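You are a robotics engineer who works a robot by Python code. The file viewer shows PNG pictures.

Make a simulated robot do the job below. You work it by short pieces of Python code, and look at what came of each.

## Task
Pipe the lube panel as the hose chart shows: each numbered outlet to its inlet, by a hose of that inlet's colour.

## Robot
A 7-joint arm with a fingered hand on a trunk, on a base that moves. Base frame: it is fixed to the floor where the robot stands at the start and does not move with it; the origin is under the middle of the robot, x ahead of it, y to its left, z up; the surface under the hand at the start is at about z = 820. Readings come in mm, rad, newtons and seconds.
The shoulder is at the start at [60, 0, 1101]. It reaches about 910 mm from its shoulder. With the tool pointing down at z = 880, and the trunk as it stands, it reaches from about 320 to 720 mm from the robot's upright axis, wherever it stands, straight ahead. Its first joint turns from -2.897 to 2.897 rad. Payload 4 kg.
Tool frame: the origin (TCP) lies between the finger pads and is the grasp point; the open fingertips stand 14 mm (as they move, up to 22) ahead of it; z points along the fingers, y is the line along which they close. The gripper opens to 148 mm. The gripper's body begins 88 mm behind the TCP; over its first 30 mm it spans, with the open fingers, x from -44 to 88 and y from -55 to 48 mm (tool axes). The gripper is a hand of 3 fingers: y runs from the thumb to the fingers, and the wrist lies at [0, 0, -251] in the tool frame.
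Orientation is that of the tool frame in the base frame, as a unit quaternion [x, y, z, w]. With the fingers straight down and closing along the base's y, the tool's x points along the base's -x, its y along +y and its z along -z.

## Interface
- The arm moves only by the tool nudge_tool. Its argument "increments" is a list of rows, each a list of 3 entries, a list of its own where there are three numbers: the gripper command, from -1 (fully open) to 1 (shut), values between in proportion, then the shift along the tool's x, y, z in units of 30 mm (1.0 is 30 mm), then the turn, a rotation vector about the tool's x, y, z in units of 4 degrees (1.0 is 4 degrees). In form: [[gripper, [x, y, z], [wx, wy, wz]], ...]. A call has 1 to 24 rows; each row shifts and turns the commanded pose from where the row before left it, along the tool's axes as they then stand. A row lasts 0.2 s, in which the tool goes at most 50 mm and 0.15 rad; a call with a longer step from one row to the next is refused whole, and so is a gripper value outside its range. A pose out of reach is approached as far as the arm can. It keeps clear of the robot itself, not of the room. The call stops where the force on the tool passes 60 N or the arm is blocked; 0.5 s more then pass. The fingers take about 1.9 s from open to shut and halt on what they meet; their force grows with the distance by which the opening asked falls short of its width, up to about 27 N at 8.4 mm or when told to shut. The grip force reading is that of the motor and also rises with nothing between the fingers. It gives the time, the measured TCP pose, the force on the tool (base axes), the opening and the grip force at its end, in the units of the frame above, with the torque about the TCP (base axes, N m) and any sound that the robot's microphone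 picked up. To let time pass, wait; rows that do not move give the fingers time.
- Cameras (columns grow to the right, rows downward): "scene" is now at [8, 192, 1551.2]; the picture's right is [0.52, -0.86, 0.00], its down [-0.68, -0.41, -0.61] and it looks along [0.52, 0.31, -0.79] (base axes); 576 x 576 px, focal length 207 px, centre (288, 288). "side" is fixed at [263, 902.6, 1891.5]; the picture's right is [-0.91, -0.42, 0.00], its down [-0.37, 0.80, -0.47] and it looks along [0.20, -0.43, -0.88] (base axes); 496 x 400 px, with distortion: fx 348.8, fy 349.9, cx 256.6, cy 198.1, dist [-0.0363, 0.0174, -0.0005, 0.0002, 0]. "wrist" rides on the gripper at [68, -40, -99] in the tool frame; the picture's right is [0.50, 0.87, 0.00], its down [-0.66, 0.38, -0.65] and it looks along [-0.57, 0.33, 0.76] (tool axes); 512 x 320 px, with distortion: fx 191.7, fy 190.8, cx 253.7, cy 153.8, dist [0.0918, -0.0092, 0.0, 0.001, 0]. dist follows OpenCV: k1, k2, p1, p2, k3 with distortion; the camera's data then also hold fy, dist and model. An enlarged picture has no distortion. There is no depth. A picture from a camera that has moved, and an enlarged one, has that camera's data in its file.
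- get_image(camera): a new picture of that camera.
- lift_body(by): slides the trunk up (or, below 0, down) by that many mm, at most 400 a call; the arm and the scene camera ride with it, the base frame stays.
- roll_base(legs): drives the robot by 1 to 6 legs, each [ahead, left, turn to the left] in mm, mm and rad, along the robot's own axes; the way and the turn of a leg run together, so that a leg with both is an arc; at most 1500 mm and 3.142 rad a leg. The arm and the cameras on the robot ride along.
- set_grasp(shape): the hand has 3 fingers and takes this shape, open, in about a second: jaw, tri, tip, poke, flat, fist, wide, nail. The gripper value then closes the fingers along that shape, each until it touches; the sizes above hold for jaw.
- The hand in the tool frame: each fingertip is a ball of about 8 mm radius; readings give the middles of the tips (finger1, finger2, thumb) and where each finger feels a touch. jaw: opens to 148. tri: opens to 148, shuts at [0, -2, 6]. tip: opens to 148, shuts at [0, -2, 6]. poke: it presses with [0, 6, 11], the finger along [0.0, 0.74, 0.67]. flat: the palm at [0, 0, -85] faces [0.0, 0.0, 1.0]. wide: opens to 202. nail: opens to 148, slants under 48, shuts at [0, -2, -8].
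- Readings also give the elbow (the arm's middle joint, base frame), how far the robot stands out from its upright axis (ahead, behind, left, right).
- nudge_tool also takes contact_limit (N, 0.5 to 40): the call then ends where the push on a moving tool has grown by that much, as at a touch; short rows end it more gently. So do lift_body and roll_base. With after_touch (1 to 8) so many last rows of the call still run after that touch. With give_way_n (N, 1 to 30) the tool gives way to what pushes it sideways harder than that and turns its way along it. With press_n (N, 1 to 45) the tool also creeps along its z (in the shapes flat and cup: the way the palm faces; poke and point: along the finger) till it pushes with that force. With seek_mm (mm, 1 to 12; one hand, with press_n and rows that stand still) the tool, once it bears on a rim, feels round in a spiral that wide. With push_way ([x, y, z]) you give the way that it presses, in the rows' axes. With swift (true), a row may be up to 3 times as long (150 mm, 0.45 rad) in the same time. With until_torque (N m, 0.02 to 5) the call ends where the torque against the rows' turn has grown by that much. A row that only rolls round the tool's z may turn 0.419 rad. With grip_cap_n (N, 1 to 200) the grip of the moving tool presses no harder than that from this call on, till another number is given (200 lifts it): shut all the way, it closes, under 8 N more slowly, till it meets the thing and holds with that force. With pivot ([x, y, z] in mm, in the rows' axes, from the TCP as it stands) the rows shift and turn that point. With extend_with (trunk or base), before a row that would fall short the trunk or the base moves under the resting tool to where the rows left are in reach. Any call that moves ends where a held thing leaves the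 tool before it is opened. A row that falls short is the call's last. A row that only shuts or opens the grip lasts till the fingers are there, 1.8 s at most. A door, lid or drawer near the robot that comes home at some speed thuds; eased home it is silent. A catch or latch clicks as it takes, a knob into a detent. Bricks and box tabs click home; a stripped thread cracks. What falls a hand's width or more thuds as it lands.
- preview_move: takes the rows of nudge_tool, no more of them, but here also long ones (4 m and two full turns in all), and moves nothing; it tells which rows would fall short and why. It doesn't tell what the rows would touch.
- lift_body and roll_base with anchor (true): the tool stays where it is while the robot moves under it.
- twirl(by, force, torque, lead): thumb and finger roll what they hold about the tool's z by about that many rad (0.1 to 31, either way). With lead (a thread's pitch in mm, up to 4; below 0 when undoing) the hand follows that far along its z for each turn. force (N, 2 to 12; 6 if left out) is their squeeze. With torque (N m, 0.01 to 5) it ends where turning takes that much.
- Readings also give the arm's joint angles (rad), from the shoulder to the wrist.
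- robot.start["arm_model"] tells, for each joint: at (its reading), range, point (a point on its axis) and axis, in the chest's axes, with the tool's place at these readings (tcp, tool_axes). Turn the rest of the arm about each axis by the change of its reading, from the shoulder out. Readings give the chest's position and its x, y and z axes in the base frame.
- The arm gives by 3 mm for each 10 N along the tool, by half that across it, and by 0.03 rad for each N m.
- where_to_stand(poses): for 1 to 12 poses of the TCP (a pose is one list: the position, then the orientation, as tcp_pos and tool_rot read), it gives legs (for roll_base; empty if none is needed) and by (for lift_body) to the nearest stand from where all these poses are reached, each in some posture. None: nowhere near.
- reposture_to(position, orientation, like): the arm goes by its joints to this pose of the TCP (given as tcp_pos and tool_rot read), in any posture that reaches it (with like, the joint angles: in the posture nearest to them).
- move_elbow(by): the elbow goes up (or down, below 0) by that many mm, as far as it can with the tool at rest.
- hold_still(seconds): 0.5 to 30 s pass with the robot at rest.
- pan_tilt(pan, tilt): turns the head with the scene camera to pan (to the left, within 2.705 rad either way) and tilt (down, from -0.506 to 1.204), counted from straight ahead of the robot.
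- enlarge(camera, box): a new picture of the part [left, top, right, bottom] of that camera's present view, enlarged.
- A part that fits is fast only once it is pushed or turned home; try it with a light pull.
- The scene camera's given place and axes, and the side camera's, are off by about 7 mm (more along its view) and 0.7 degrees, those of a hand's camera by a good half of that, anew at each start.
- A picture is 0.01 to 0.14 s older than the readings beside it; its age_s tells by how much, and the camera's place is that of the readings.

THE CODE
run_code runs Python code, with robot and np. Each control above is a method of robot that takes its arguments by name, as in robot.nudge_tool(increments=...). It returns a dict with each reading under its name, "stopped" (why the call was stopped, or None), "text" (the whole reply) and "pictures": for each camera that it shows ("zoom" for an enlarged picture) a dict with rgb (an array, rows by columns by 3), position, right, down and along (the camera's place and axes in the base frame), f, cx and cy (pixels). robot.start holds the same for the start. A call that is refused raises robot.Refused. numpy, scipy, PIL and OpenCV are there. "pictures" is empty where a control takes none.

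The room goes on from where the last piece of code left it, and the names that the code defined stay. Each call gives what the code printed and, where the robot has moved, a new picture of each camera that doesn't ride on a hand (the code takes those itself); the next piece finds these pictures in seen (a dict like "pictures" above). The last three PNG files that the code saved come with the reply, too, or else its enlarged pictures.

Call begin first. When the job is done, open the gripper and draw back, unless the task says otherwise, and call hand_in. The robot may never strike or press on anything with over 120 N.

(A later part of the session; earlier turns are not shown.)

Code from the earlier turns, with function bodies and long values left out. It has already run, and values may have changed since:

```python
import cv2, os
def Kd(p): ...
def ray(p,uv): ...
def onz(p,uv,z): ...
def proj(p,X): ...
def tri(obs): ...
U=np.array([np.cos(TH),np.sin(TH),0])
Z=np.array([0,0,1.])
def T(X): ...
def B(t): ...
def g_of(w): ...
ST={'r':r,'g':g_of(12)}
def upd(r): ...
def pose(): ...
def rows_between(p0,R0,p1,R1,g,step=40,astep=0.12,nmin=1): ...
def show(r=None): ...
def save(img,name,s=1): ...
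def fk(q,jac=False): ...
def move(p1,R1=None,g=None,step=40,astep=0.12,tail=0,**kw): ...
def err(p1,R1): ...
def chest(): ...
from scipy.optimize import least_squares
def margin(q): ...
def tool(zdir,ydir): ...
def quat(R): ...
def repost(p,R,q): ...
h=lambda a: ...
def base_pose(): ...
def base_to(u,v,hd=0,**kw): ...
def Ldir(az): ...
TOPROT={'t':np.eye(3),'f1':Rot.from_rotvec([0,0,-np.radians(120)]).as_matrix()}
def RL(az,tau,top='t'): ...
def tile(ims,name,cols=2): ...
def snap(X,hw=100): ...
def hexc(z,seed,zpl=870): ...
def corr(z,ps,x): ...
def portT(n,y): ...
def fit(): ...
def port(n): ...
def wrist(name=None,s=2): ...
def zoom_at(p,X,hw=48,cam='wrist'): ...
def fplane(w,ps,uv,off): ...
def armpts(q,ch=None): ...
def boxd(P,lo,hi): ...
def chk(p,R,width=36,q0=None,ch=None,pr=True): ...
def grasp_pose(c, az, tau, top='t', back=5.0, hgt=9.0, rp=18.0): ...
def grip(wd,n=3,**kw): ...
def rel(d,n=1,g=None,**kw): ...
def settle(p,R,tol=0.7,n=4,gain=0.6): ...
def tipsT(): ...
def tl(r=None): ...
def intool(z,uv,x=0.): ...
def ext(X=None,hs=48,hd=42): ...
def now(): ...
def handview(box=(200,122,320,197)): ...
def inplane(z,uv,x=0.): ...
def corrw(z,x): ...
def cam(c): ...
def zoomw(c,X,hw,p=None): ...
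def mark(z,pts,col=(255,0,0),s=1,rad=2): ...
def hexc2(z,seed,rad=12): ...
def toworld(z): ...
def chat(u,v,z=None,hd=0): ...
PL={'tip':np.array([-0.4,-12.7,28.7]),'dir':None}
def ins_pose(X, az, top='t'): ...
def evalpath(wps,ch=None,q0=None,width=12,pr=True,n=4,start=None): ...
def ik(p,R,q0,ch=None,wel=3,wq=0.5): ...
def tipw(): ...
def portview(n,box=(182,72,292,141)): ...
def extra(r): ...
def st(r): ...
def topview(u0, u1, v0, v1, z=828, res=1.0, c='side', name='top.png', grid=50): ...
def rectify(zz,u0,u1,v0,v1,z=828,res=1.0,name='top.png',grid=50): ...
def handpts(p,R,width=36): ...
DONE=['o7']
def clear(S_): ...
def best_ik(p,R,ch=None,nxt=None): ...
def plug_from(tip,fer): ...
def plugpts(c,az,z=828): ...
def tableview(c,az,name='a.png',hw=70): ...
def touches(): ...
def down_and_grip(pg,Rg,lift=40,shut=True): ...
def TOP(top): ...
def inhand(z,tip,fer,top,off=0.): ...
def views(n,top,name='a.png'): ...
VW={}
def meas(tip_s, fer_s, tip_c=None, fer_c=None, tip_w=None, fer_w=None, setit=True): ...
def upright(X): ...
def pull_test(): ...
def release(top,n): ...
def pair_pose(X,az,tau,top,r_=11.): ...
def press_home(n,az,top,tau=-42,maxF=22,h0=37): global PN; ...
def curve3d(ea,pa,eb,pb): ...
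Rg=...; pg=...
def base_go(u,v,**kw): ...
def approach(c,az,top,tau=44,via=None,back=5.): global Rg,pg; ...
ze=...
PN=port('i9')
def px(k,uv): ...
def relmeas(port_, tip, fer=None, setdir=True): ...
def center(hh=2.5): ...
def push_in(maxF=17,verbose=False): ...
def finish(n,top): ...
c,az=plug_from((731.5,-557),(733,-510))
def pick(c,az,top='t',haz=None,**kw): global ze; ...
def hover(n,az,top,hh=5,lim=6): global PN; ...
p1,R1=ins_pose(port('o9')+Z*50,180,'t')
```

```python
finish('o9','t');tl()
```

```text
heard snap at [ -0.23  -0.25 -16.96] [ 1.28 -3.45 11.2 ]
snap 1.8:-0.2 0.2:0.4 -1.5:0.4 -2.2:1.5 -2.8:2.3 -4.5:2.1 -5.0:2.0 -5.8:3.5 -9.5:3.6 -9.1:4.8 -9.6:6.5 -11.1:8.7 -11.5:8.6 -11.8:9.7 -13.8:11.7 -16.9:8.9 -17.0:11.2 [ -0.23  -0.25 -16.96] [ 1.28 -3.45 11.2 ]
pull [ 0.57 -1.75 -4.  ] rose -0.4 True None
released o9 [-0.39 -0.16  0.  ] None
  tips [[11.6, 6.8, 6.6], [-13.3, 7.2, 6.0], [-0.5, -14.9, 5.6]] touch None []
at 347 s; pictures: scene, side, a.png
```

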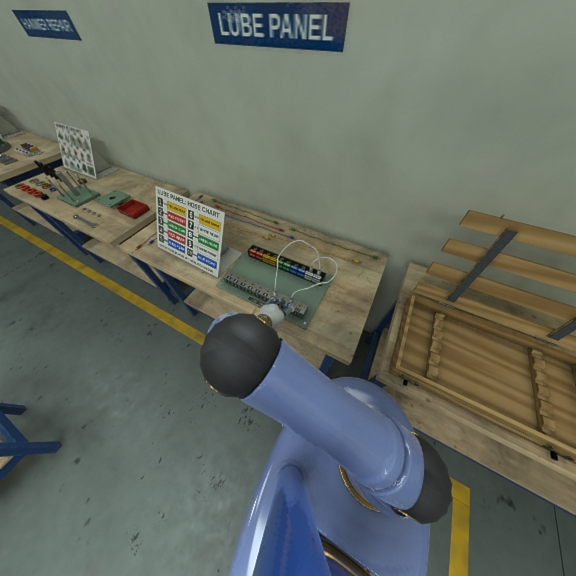

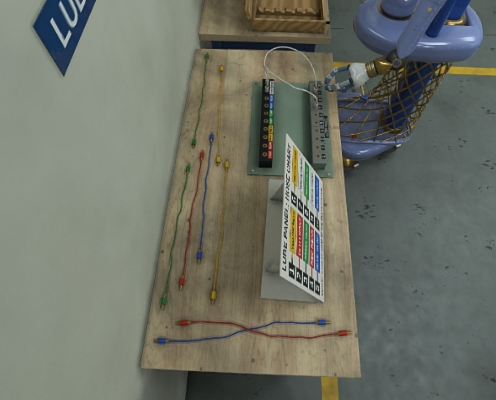

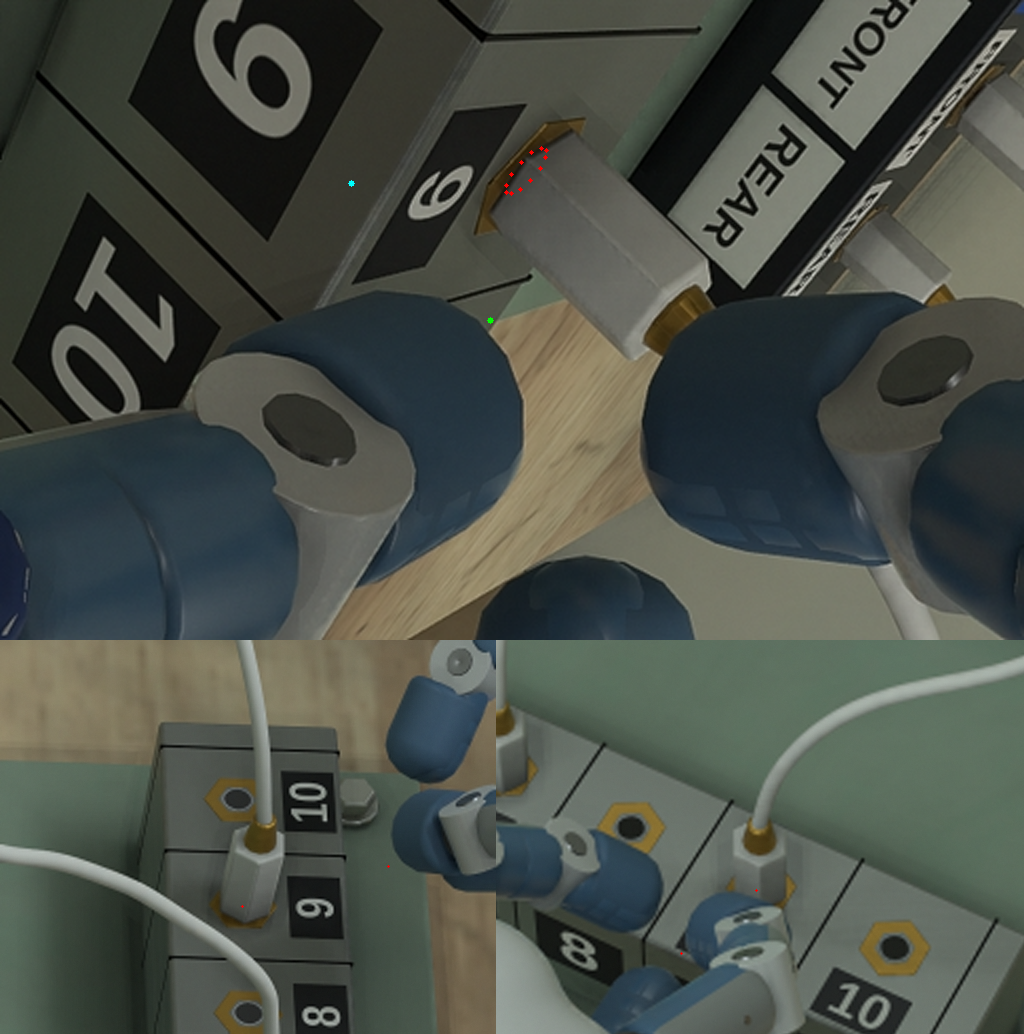

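```python
def leave_outlet():
    p,R=pose();move(p+Z*60-U*15,R,step=25);t=T(pose()[0]);move(B([370,t[1]-80,1170]),RL(-170,-15),step=35)
leave_outlet();show()
base_go(60,-170);upd(robot.pan_tilt(pan=0.0,tilt=0.95));show()
c,az=plug_from((753,45),(756,-2))
pick(c,az,haz=90,tau=43,via=(640,-60,1200))
```

```text
t 349.9 T [ 368.41 -366.7  1170.7 ] F(T) [0.21 0.78 0.  ] w 14.2 ff 0.1 stop None q [-1.018, 0.12, -0.157, 1.759, -0.166, 1.065, 0.754]
base (array([  31.46, -170.2 , 1148.  ]), np.float64(0.2005228250710932)) None [96.3, -144.7, 0.393]
base (array([  60.78, -169.46, 1147.1 ]), np.float64(-0.00486527848374492)) None [122.0, -132.2, 0.395]
t 356.5 T [ 438.03  143.17 1170.8 ] F(T) [ 0.15 -0.17  0.  ] w 14.2 ff 0.0 stop None q [-1.018, 0.122, -0.157, 1.759, -0.168, 1.065, 0.756]
[755.  16. 970.] [-0.02  1.16 -0.    0.82  0.8   1.26  1.3 ] m 0.62 e 0.5 {}
[755.  16. 840.] [-0.02  1.42  0.    0.69  0.83  1.16  1.19] m 0.64 e 0.8 {'h_table': 0}
(array([ 0.7, -0.1,  1.1]), np.float64(0.1))
t 363.9 T [755.4   15.93 876.3 ] F(T) [ 0.25 -0.43  0.3 ] w 36.5 ff 0.1 stop None q [0.007, 1.346, 0.091, 0.744, 0.733, 1.162, 1.243]
down [ 0.82 -0.32  0.07] [-0.73 -0.46  2.  ] [[768.1, 17.0, 821.4], [743.2, 17.4, 820.5], None] tips z [829.79 829.9  848.16]
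held: w 6.3 ff 27.4 [[10.6, 5.1, 4.4], [-10.9, 5.1, 5.5], [-0.2, 0.3, 1.7]] [[5.9, 7.4, 11.1], [-6.2, 7.1, 11.2], [0.1, 1.0, 6.9]] None
at 379 s; pictures: scene, side, a.png
```

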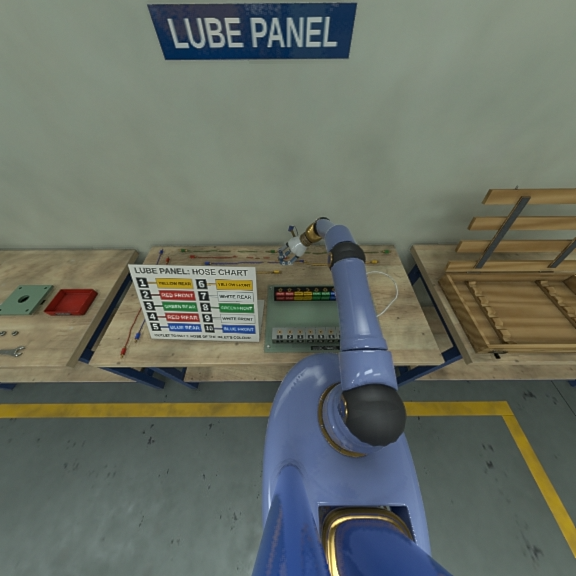

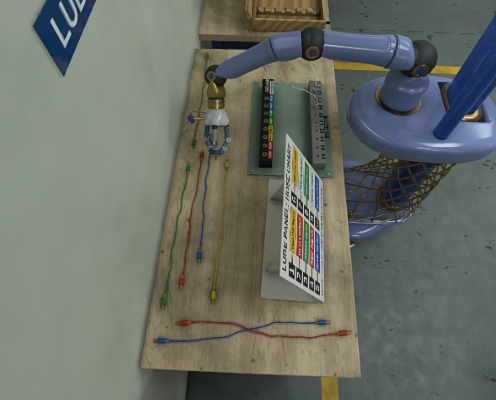

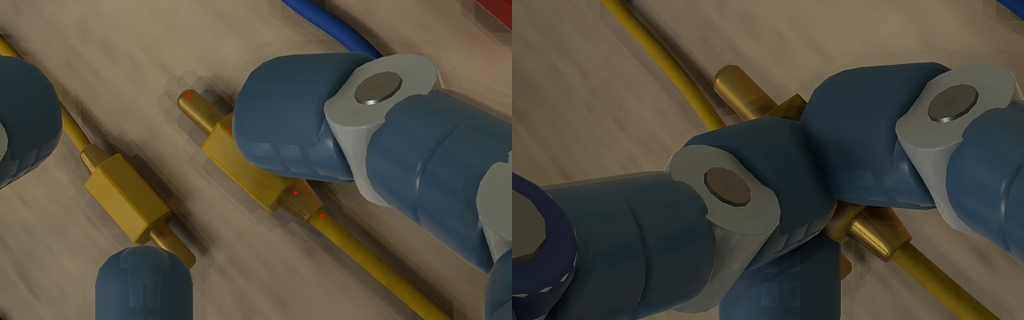

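```python
PL['tip'],PL['dir']=inhand(ze,(211,72),(385,252),'t',off=-0.4)
move(B([700,15,930]),RL(85,35),step=20)
move(B([610,35,940]),RL(100,30),step=15);show()
move(B([630,-20,960]),RL(80,-10),step=20,astep=.1);show()
p1,R1=ins_pose(port('i4')+Z*35,50,'t');chk(p1,R1,0)
move(p1,R1,step=20,astep=.1);show()
hover('i4',50,'t')
```

```text
tip [ -0.4  -12.61  26.41] len 42.8 angle 40.6
t 381.6 T [610.07  35.11 941.8 ] F(T) [-0.4 -0.7 -0.8] w 6.1 ff 26.8 stop None q [-0.112, 0.787, 0.07, 1.564, 0.618, 0.906, 1.14]
t 383.6 T [628.8  -18.98 958.9 ] F(T) [-0.54  0.01  0.8 ] w 6.0 ff 27.1 stop None q [-0.611, 0.827, -0.407, 1.379, 0.162, 1.068, 1.976]
q [-0.37  1.26 -0.02  0.8  -0.38  1.85  2.67] e 0.6 marg 0.15 hand {} arm {'chart': 62}
t 385.8 T [592.63 -91.67 933.  ] F(T) [ 0.11 -0.26 -0.6 ] w 6.0 ff 27.3 stop None q [-0.569, 1.335, -0.585, 0.768, 0.066, 1.836, 2.45]
(array([-0.8,  0.4, -2.1]), np.float64(0.2))
t 390.2 T [591.08 -89.4  900.8 ] F(T) [ 0.28 -0.11 -0.5 ] w 6.0 ff 27.3 stop None q [-0.56, 1.393, -0.572, 0.744, 0.082, 1.808, 2.473]
  tips [[10.6, 5.1, 4.4], [-9.4, 5.2, 5.2], [-0.2, 0.3, 1.7]] touch [[6.0, 6.8, 11.6], [-5.2, 6.5, 10.4], [0.4, 2.4, 5.9]] []
[-0.91  0.36  2.88]
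at 390 s; pictures: scene, side, a.png
```

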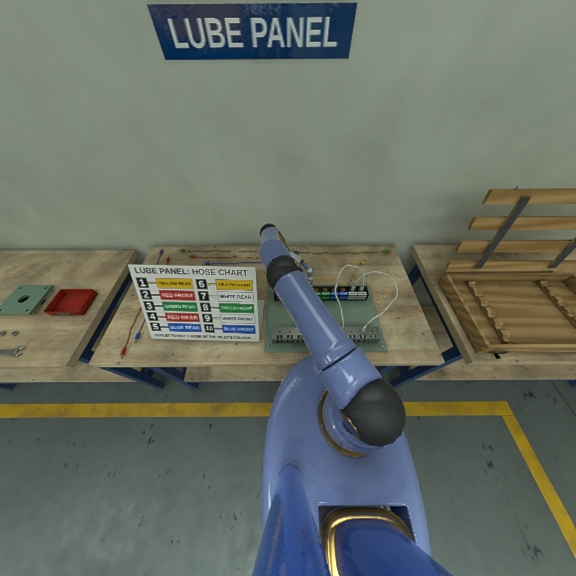

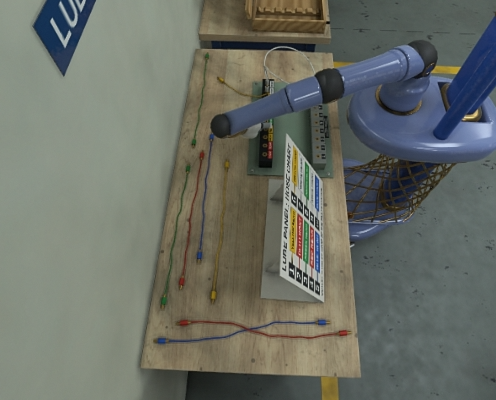

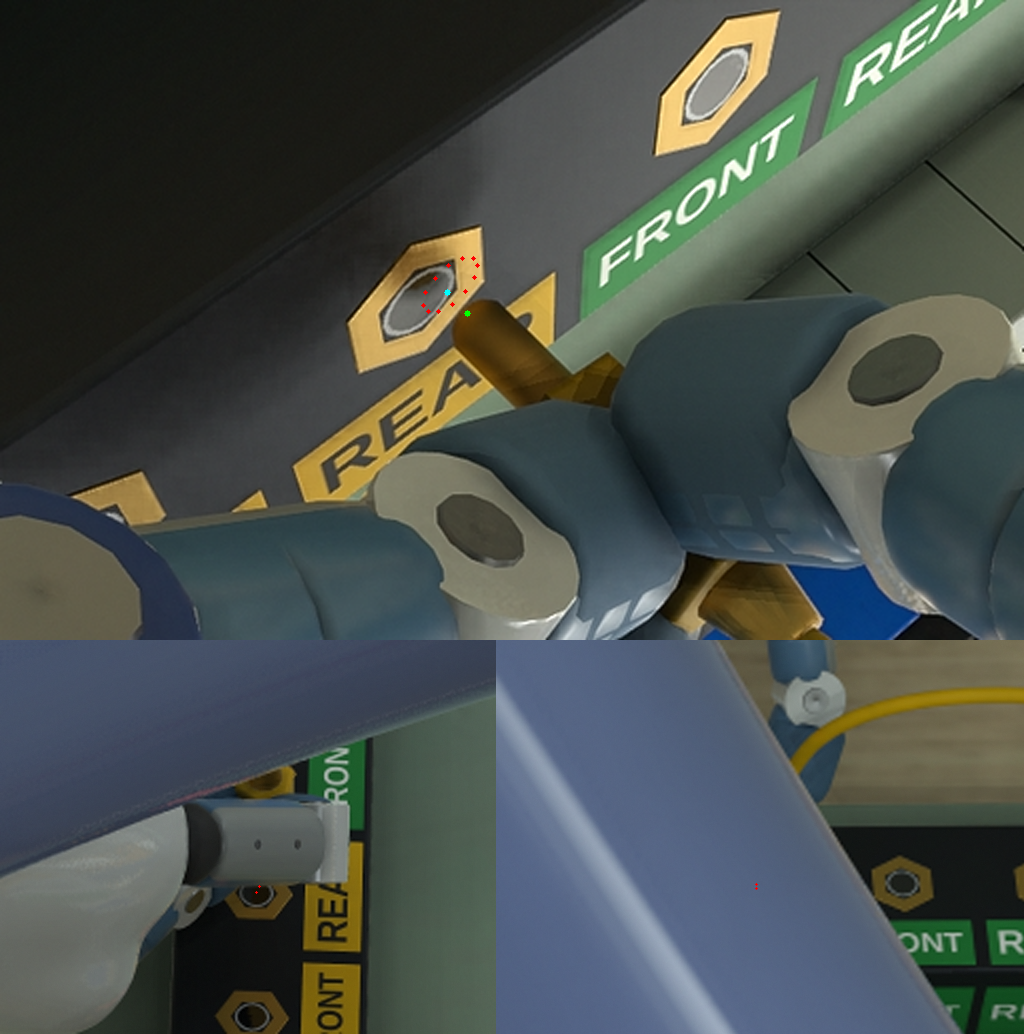

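```python
def wristmeas(ports,tip,top,off=-0.4,fer=None):
    z=VW['z'];p,R=pose()
    f=lambda d:np.concatenate([(proj(z,port(n)+d)[0]-np.array(h(uv)))/0.7 for n,uv in ports.items()]+[d/3])
    s_=least_squares(f,np.zeros(3));d=s_.x;print('port offset',T(d),'res',s_.fun[:-3])
    o,v=ray(z,h(tip));n=R@TOPROT[top].T[:,0];a=o-v*((o-p)@n-off)/(v@n)
    print('tip rel',T(a-d-PN),'was',T(tipw()-PN));PL['tip']=R.T@(a-d-p)
    if fer:
        o,v=ray(z,h(fer));b=o-v*((o-p)@n-off)/(v@n);dd=(a-b)/np.linalg.norm(a-b);print('len %.1f'%np.linalg.norm(a-b),'dir',T(dd))
def armclear(): 
    return {k:round(v) for k,v in clear(armpts(np.array(ST['r']['joint angles']))).items() if v<100}
print(armclear())
wristmeas({'i4':(417,299),'i5':(716,84)},(470,316),'t',fer=(806,632))
```

```text
{'chart': 26, 'plugs': 99}
port offset [-3.08  2.23 -2.23] res [ 0.58  1.03 -0.57 -1.1 ]
tip rel [ 2.18 -1.85  5.48] was [-0.91  0.36  2.88]
len 42.0 dir [ 0.06  0.07 -1.  ]
at 390 s; pictures: none, as the robot has not moved
```

```python
center(3);print(armclear());finish('i4','t');print(armclear())
```

```text
centre (array([ 1.3,  0.7, -0. ]), np.float64(0.3))
{'chart': 23, 'plugs': 99}
on the rim [-0.26 -0.35  2.36] [-0.22  0.52  6.1 ]
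rim 2.5:3.0 2.4:6.1 [-0.26 -0.35  2.36] [-0.22  0.52  6.1 ]
{'chart': 23, 'plugs': 99}
at 394 s; pictures: scene, side, a.png
```

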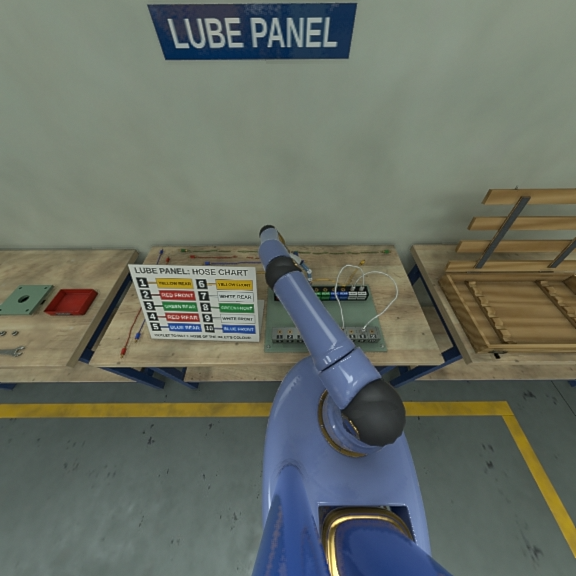

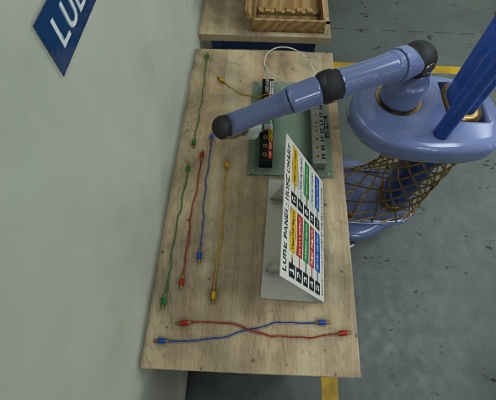

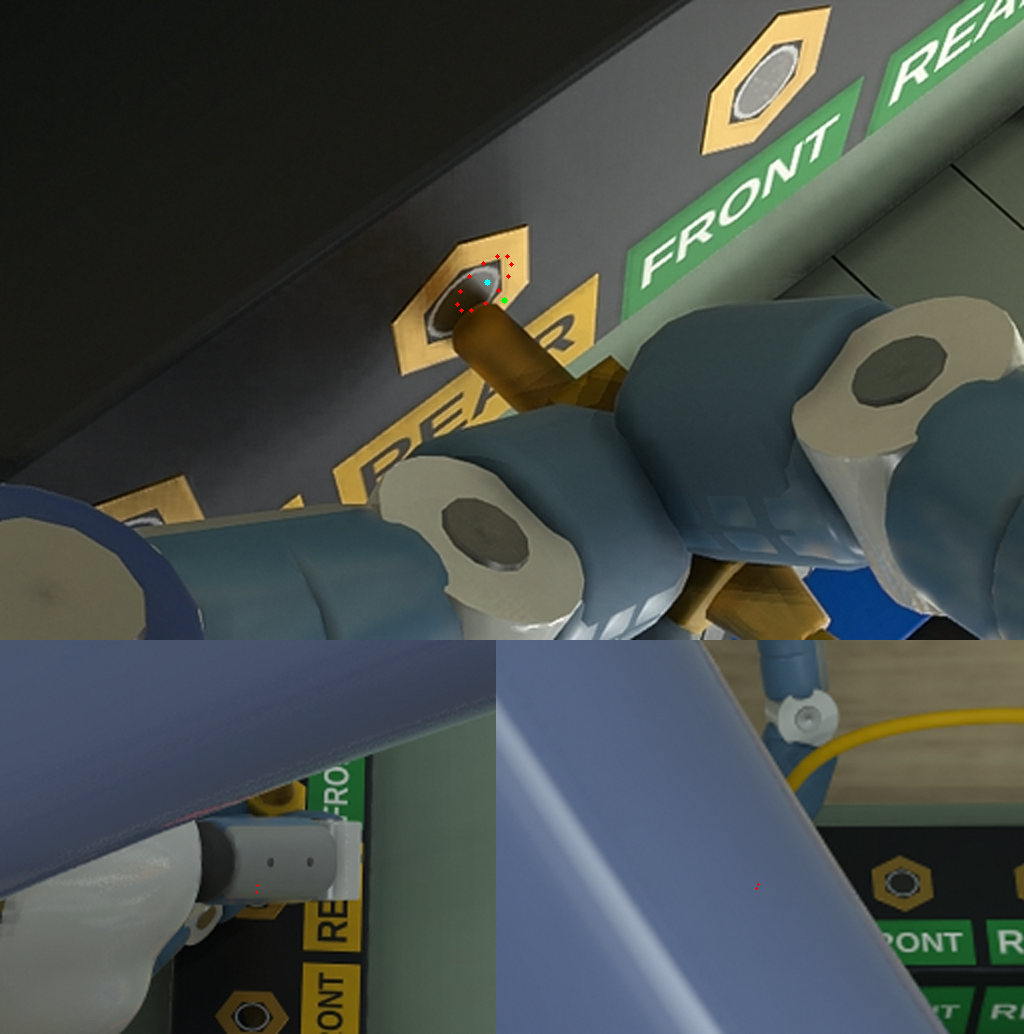

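```python
def rimmeas(ports,tip):
    z=VW['z'];p,R=pose()
    f=lambda d:np.concatenate([(proj(z,port(n)+d)[0]-np.array(h(uv)))/0.7 for n,uv in ports.items()]+[d/3])
    s_=least_squares(f,np.zeros(3));d=s_.x;print('port offset',T(d))
    a=onz(z,h(tip),PN[2]+d[2]-0.2);print('tip rel',T(a-d-PN),'was',T(tipw()-PN),'true tool',R.T@(a-p));PL['tip']=R.T@(a-d-p)
rimmeas({'i4':(463,302),'i5':(766,81)},(469,320))
rel(Z*5,2);center(2.5);finish('i4','t');print(armclear())
```

```text
port offset [-2.43  1.79 -0.88]
tip rel [-3.92 -0.66 -0.2 ] was [-0.26 -0.35  2.36] true tool [ -2.22 -11.62  28.83]
centre (array([-1.7,  0.6,  0.4]), np.float64(0.1))
nosnap 0.7:-0.3 -0.3:1.7 -2.0:1.2 -2.9:0.9 -3.3:2.5 -3.7:2.4 -6.5:3.0 -7.7:5.1 -8.1:9.9 -8.5:8.3 -8.5:8.2 -9.7:12.3 -11.7:12.6 -13.2:15.5 -14.4:15.4 -15.4:15.8 -15.9:16.5 -17.4:17.8 [  0.47   0.78 -17.41] [ 7.22  3.07 17.8 ]
{'chart': 20, 'plugs': 99}
at 407 s; pictures: scene, side, a.png
```

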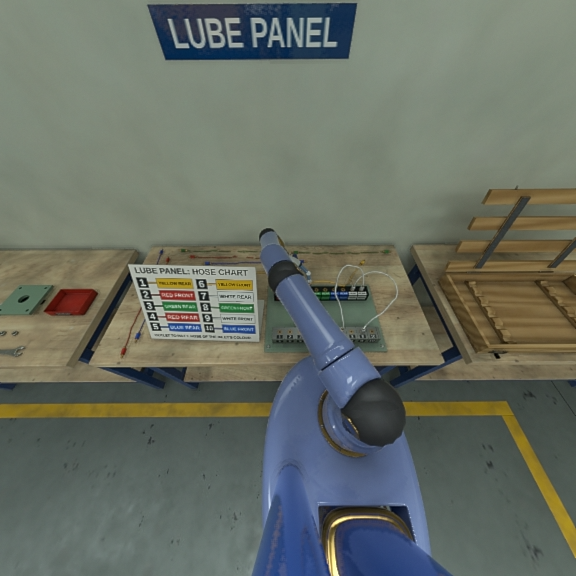

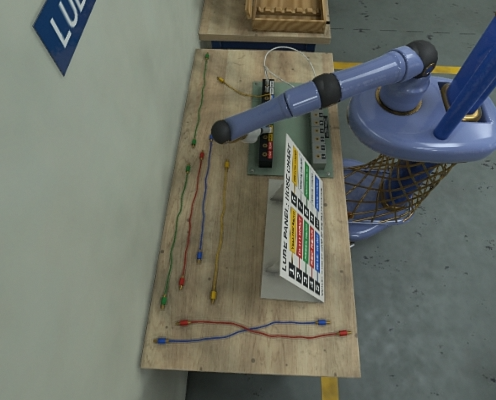

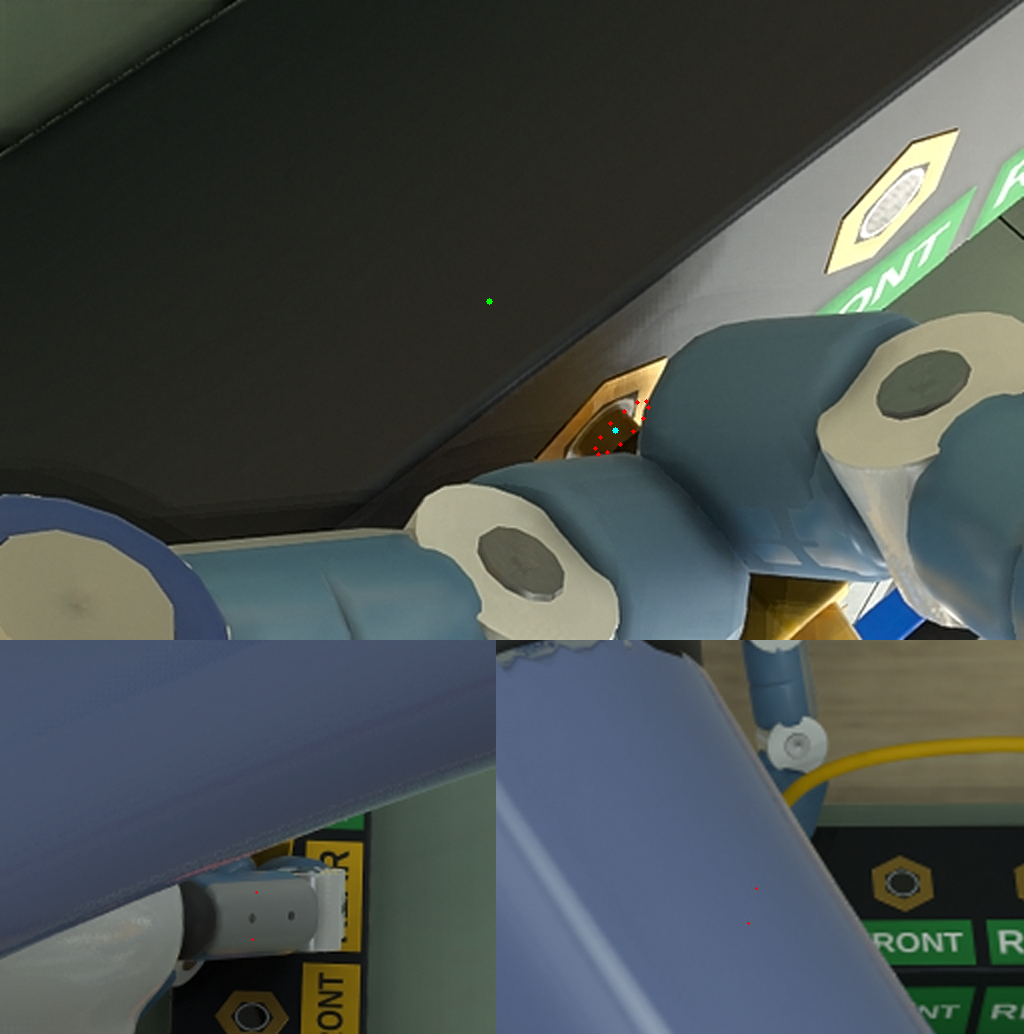

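```python
tl()
for i in range(3):
    F=np.array(ST['r']['ft_force'])
    if np.linalg.norm(F)<4: break
    r=rel(F*0.18,1);print(T(r['ft_force']))
release('t','i4');DONE.remove('i4');now();views('i4','t');print(armclear())
```

```text
tips [[9.2, 8.0, 3.9], [-10.5, 6.7, 4.7], [0.1, 5.7, -1.7]] touch [[5.9, 10.3, 10.1], [-5.8, 8.6, 10.2], [-0.1, 7.3, 5.3]] []
[4.12 3.16 8.2 ]
[0.69 2.96 6.  ]
[-0.12  1.02  3.6 ]
released i4 [-0.11  0.26  0.3 ] None
{'chart': 29, 'plugs': 99}
at 411 s; pictures: scene, side, a.png
```

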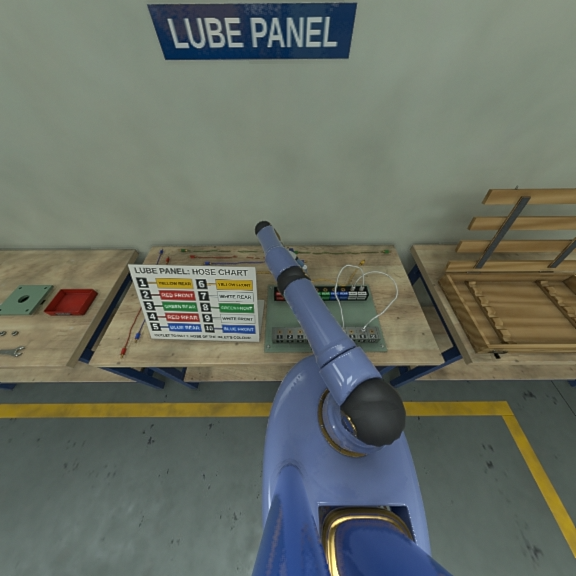

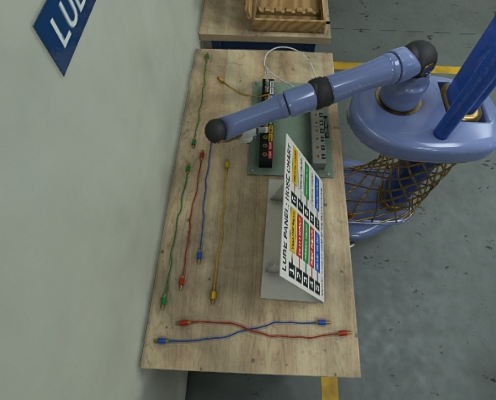

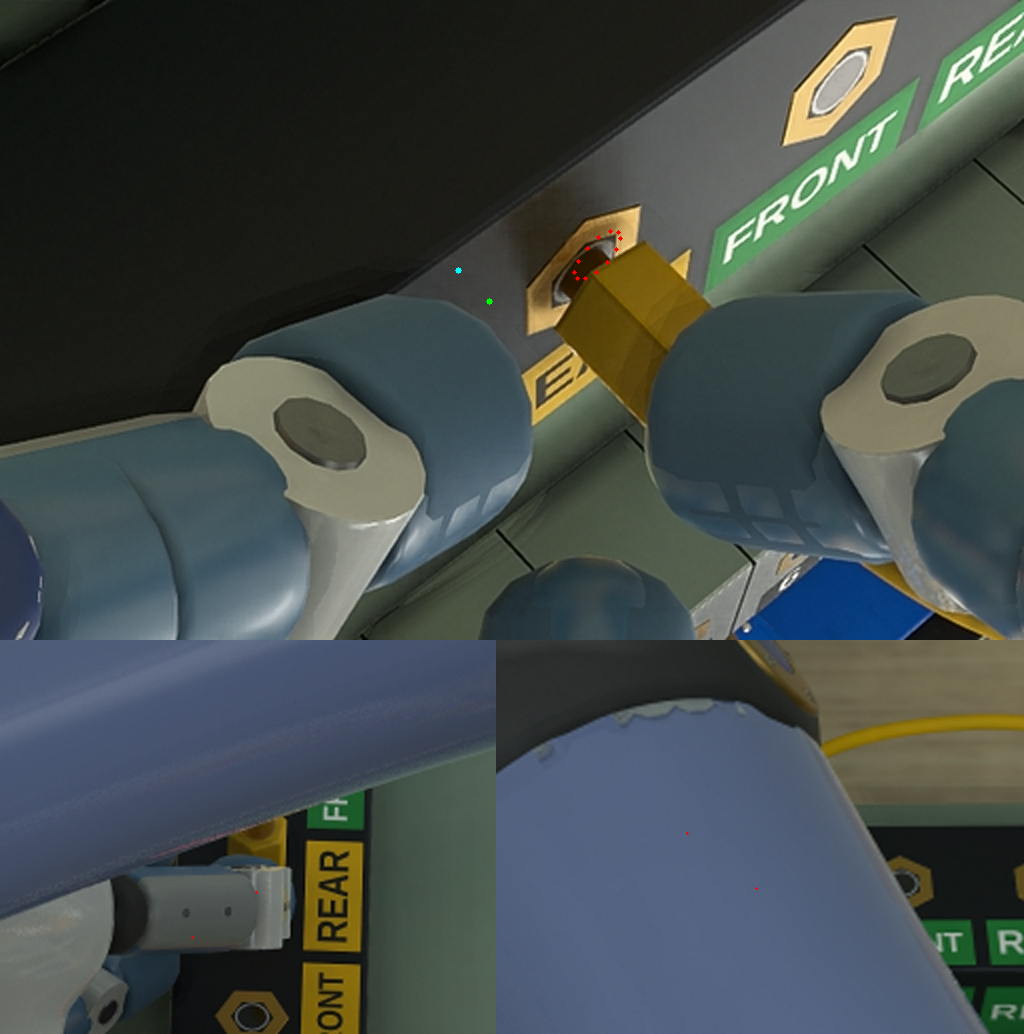

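```python
def press_home(n,az,top,tau=-36,maxF=20,h0=38,d=(0,0,0)):
    global PN
    PN=port(n);L=Ldir(az);X=PN+B(d)
    p1,R1=pair_pose(X+Z*h0+L*1.5,az,tau,top,12.)
    grip(15,2);move(p1+L*20+Z*4,R1,step=12,astep=.06);move(p1,R1,step=5);print(settle(p1,R1,tol=.9),T(ST['r']['ft_force']))
    grip(8,3);now();log=[];snap=False
    for i in range(18):
        r=rel(-Z*1.5,1);F=T(r['ft_force']);hh=pose()[0][2]-p1[2]+h0;log.append((hh,F[2]))
        if r.get('heard'):
            print('heard',r['heard'],F)
            if 'snap' in r['heard']: snap=True;break
        if F[2]>maxF or hh<24: break
    print(' '.join('%.1f:%.1f'%x for x in log),F);tl()
    if snap:
        rel(-Z*1,1);rel(Z*5,1);grip(15,2);rel(L*20+Z*10,3);DONE.append(n);now()
    views(n,top);return snap
print(press_home('i4',52,'t',d=(-2.4,1.8,-1)),armclear())
```

```text
(array([ 0.5, -0.5,  0.4]), np.float64(0.2)) [-0.06 -0.41  0.  ]
heard snap [ 2.8  -1.59 10.1 ]
36.1:0.5 35.2:-0.8 33.0:1.1 32.5:2.4 32.3:3.5 31.8:5.7 31.1:10.0 30.4:12.4 28.6:10.1 [ 2.8  -1.59 10.1 ]
  tips [[11.0, 7.6, 6.2], [-11.4, 5.6, 5.9], [-0.1, -11.5, 5.8]] touch [[7.6, 5.0, 10.3], [-5.5, 4.4, 11.4], None] ['heard: snap']
True {'chart': 58, 'plugs': 99}
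at 427 s; pictures: scene, side, a.png
```

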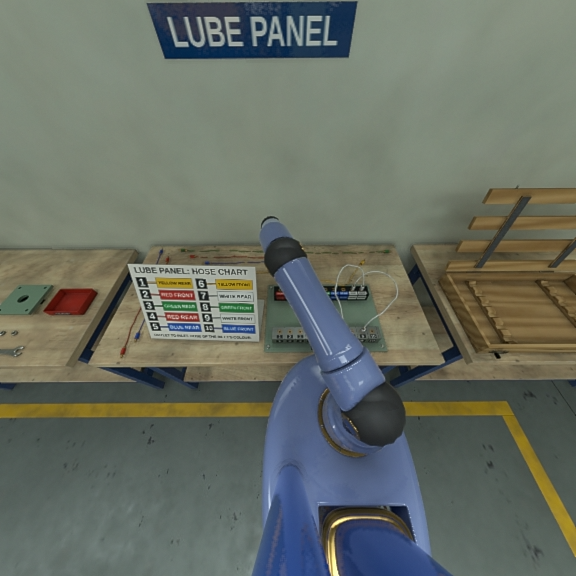

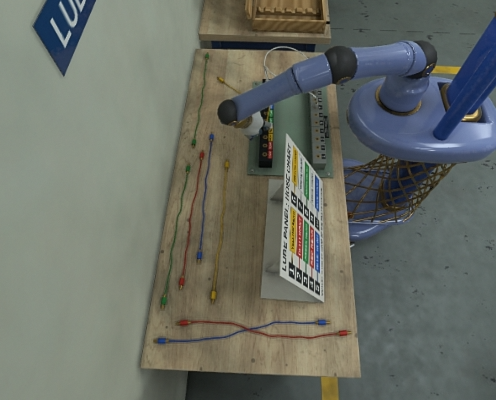

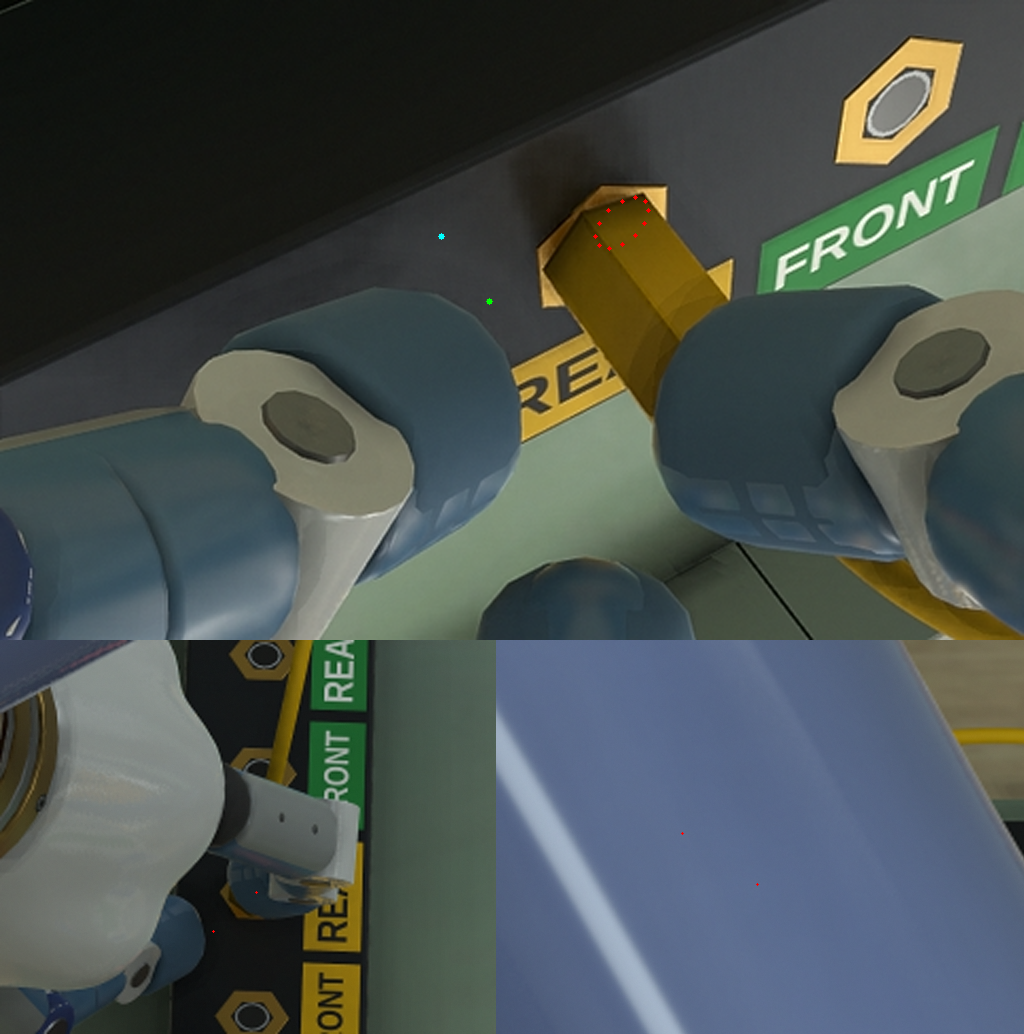

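```python
def overview(u0=330,u1=920,v0=-600,v1=100,ctr=(520,-160,920),hw=70):
    im,_=topview(u0,u1,v0,v1,res=1.,name=None)
    e1=zoomw('scene',B(ctr),hw);o=np.zeros((max(im.shape[0],576),im.shape[1]+576,3),np.uint8);o[:im.shape[0],:im.shape[1]]=im;o[:576,im.shape[1]:]=e1['rgb'];save(o,'a.png')
move(B([650,-50,990]),RL(60,-10),step=20,astep=.08);show()
move(B([620,-80,1180]),RL(90,10),step=30);move(B([400,-420,1270]),RL(170,10));show()
overview()
```

```text
t 428.5 T [651.18 -49.89 990.9 ] F(T) [-0.62 -0.18 -0.4 ] w 14.7 ff 0.1 stop None q [-0.475, 0.838, -0.347, 1.222, 0.14, 1.236, 2.257]
t 433.1 T [ 399.54 -419.86 1272.3 ] F(T) [ 0.79 -0.44  0.5 ] w 14.7 ff 0.1 stop None q [0.394, 0.169, -0.33, 1.377, -0.04, 1.756, -0.548]
at 433 s; pictures: scene, side, a.png
```

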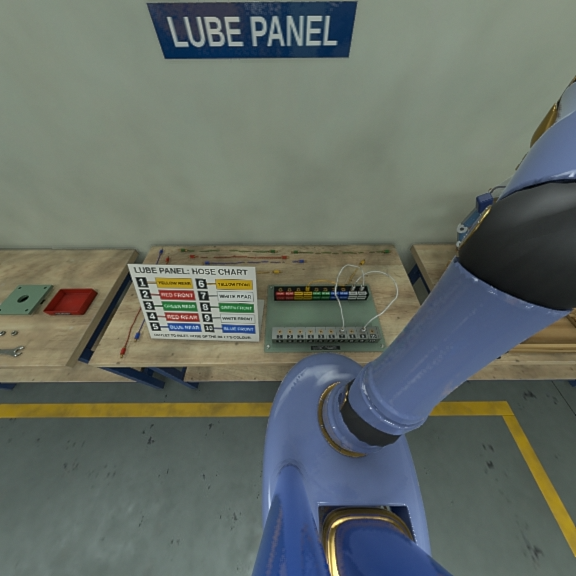

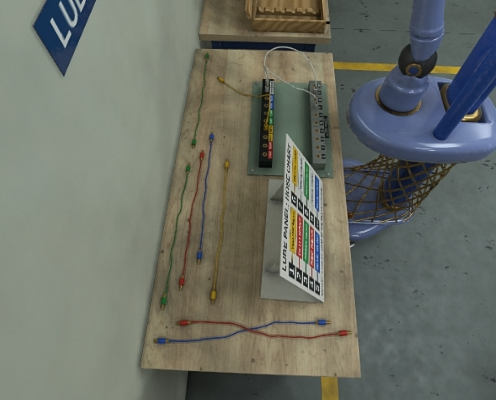

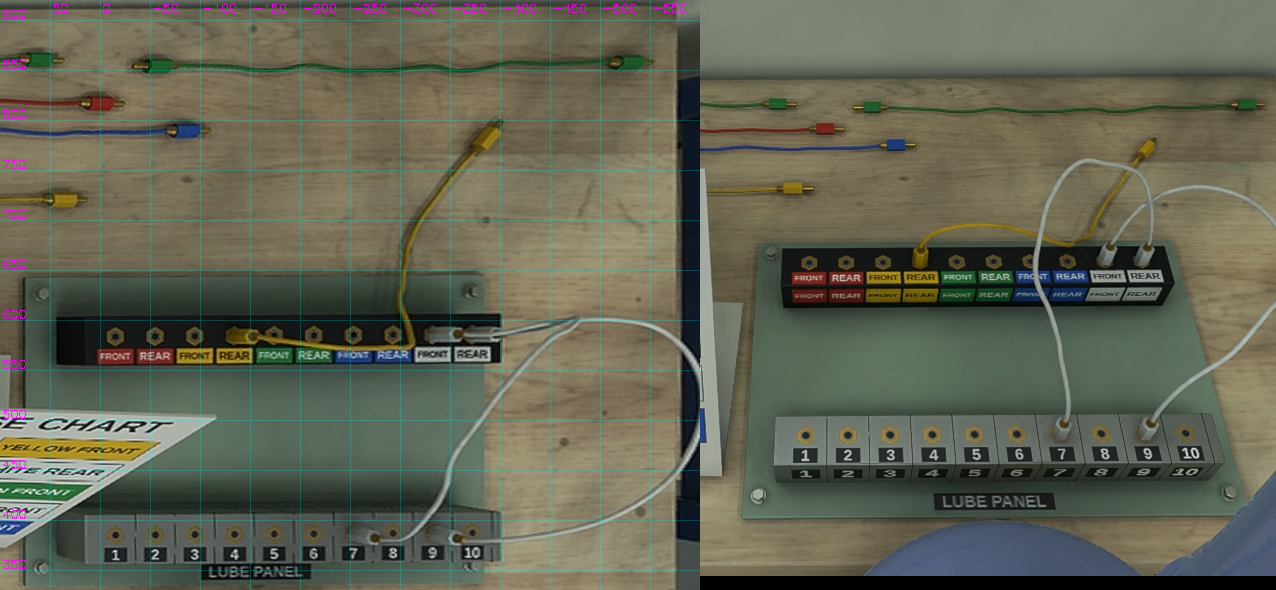

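```python
from scipy.optimize import minimize
def plugparts(X,d,up=Z):
    s_=np.cross(up,d);s_/=np.linalg.norm(s_);u_=np.cross(d,s_)
    def ring(t,r,n=12): a=np.arange(n)*2*np.pi/n;return X+d*t+r*(np.outer(np.cos(a),s_)+np.outer(np.sin(a),u_))
    return [np.vstack([ring(11,8,6),ring(-11,8,6)]),np.vstack([ring(11,3),ring(23.3,3),ring(25,1.5)]),np.vstack([ring(-11,4.3),ring(-19,3)])]
def satmask(rgb):
    hsv=cv2.cvtColor(cv2.GaussianBlur(rgb,(0,0),.8),cv2.COLOR_RGB2HSV).astype(float);H_,S_=hsv[...,0],hsv[...,1]/255
    thr=np.where((H_>95)&(H_<125),.68,.56)
    return np.clip((S_-thr)/.06,-1,1)
def silh(z,parts,shape):
    m=np.zeros(shape,np.uint8)
    for P in parts: cv2.fillConvexPoly(m,cv2.convexHull(np.round(proj(z,P)*16).astype(np.int32)),255,cv2.LINE_AA,4)
    return m
def fitplug(z,c,az,zc=828.,rng=6):
    M=satmask(z['rgb'])
    def sc(x): return -float((silh(z,plugparts(B([x[0],x[1],zc]),Ldir(x[2])),M.shape)*M).sum())/255
    best=min(((sc([c[0]+a,c[1]+b,az]),c[0]+a,c[1]+b) for a in np.arange(-rng,rng+1,2) for b in np.arange(-rng,rng+1,2)))
    x0=np.array([best[1],best[2],az]);s_=minimize(sc,x0,method='Nelder-Mead',options=dict(initial_simplex=[x0,x0+[1.5,0,0],x0+[0,1.5,0],x0+[0,0,6]],xatol=.05,fatol=1))
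    m=silh(z,plugparts(B([s_.x[0],s_.x[1],zc]),Ldir(s_.x[2])),M.shape);qual=-s_.fun/(m.sum()/255)
    im=z['rgb'].copy();cv2.drawContours(im,cv2.findContours((m>127).astype(np.uint8),cv2.RETR_EXTERNAL,cv2.CHAIN_APPROX_NONE)[0],-1,(255,0,255),1)
    return s_.x[:2],s_.x[2],qual,im
def sidefit(c,az):
    z=zoomw('side',B([c[0],c[1],828]),20);c2,az2,qual,im=fitplug(z,c,az,rng=8);print('side fit',c2,'%.1f q %.2f'%(az2,qual));return c2,az2
def look_pose(pg,Rg): return pg-Rg@np.array([-.54,.32,.78])*48
def approach(c,az,top,tau=44,via=None,back=5.):
    global pg,Rg
    pg,Rg=grasp_pose(c,az,tau,top,back=back,hgt=8.5)
    ph=pg-U*110+Z*340 if via is None else B(via)
    qg=best_ik(ph,Rg);q,m,e=evalpath([(pg+Z*130,Rg),(pg,Rg)],None,qg,24,start=(ph,Rg))
    if e>3: print('NOT REACHABLE');return False
    grip(40,1);repost(ph,Rg,qg)
    move(pg+Z*130,Rg,step=30);move(look_pose(pg,Rg),Rg,step=25);now();show();print(armclear());return True
def wristfit(c,az):
    w=wrist();z=zoom_at(w,B([c[0],c[1],828]),56);c2,az2,qual,im=fitplug(z,c,az);print('wrist fit',c2,'%.1f q %.2f'%(az2,qual),'shift',c2-np.array(c[:2]));return c2,az2,qual,im
c,az=plug_from((800,-401),(767,-371));c,az=sidefit(c,az)
base_go(55,-330)
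if approach(c,az,'t',via=(660,-330,1200)):
    c2,az2,qual,im=wristfit(c,az);save(im,'a.png')
```

```text
side fit [ 780.01 -383.56] -41.5 q 0.85
base (array([  32.61, -170.56, 1145.3 ]), np.float64(0.0004282138309942147)) None [95.5, -146.0, 0.391]
base (array([  31.58, -330.87, 1145.8 ]), np.float64(-0.010159175882557131)) None [155.9, -292.9, 0.39]
base (array([  52.77, -329.91, 1145.5 ]), np.float64(-0.00486527848374492)) None [173.5, -286.5, 0.393]
[ 778. -382.  970.] [-0.12  0.84 -0.    1.47 -1.17  0.6  -1.36] m 0.87 e 0.1 {}
[ 778. -382.  840.] [-0.12  1.12 -0.    1.39 -1.47  0.55 -1.  ] m 0.94 e 0.2 {'h_table': 0}
t 443.8 T [ 752.57 -389.66  876.5 ] F(T) [ 0.29 -0.34  0.  ] w 40.2 ff 0.0 stop None q [-0.358, 1.012, -0.361, 1.567, -1.222, 0.318, -1.045]
{'plugs': 99}
wrist fit [ 777.84 -381.74] -40.8 q 0.86 shift [-2.16  1.82]
at 444 s; pictures: scene, side, a.png
```

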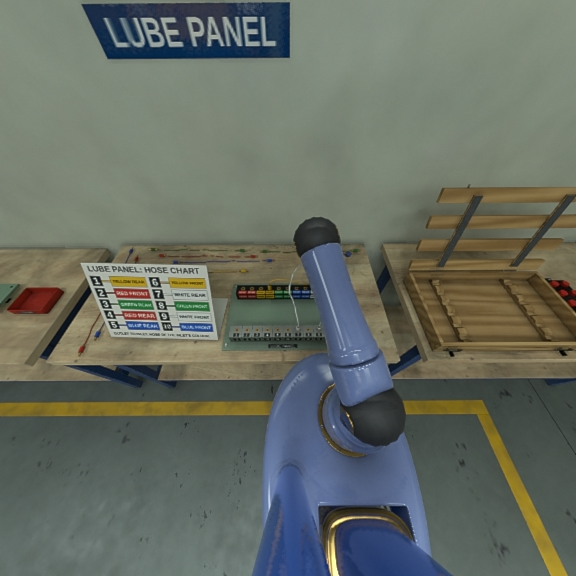

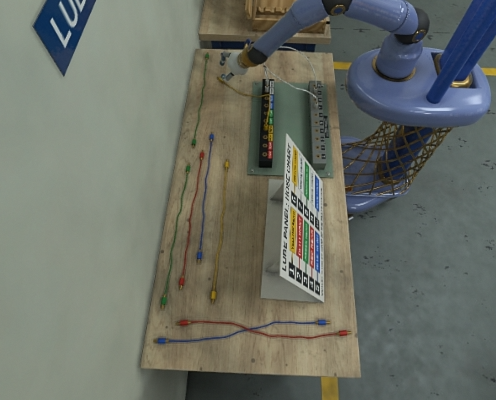

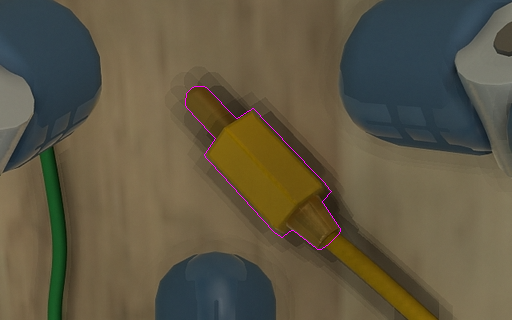

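```python
def grab(c,az,top='t',tau=44,back=5.5,pre=None):
    global pg,Rg,ze
    pg,Rg=grasp_pose(c,az,tau,top,back=back,hgt=8.5)
    move(pg+Z*25,Rg,step=12,astep=.05)
    down_and_grip(pg,Rg)
    ze=handview((192,95,312,170) if top=='t' else (196,95,316,170));tile(([pre] if pre is not None else [])+[ze],'a.png')
def pick(c,az,top='t',tau=44,via=None,back=5.5,side=True):
    if side: c,az=sidefit(c,az)
    if approach(c,az,top,tau,via,back):
        c2,az2,qual,im=wristfit(c,az)
        if qual<.6 or np.linalg.norm(c2-c)>6 or abs(az2-az)>8: save(im,'a.png');print('CHECK');return
        grab(c2,az2,top,tau,back,im)
def push_in(maxF=15,verbose=False):
    log=[];Fm=0;F=T(now()['mean force']);F[:]=0;state='?';d=np.array([0,0,3.])
    for i in range(24):
        lat=np.array([F[0],F[1],0.]);lat=lat*0.13 if (np.linalg.norm(lat)>1.8 and d[2]<-1.5) else lat*0
        r=rel(-Z*1.5+B(lat),1);F=T(r['ft_force']);d=T(tipw()-PN);log.append((round(d[2],1),round(F[2],1)))
        if r.get('heard'):
            print('heard',r['heard'],'at',d,F)
            if 'snap' in r['heard']: state='snap';break
        if r['stopped']: print(r['stopped']);state='stopped';break
        if F[2]>4.5 and d[2]>-2: state='rim';break
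        Fm=max(Fm,F[2])
        if Fm>7.5 and F[2]<Fm-5: state='slip';break
        if F[2]>maxF or d[2]<-18: state='nosnap';break
    print(state,' '.join('%.1f:%.1f'%x for x in log),d,F)
    return state
grab(c2,az2,pre=im)
```

```text
down [ 0.76  0.23 -1.17] [-0.22  0.52  1.6 ] [[768.6, -389.6, 819.6], [785.6, -370.6, 820.4], None] tips z [828.37 828.13 848.5 ]
held: w 5.9 ff 27.2 [[10.0, 4.3, 5.0], [-10.5, 5.1, 4.5], [-0.2, -0.6, 1.9]] [[6.7, 6.5, 10.2], [-6.4, 5.9, 10.4], [0.1, 2.8, 5.5]] None
at 459 s; pictures: scene, side, a.png
```

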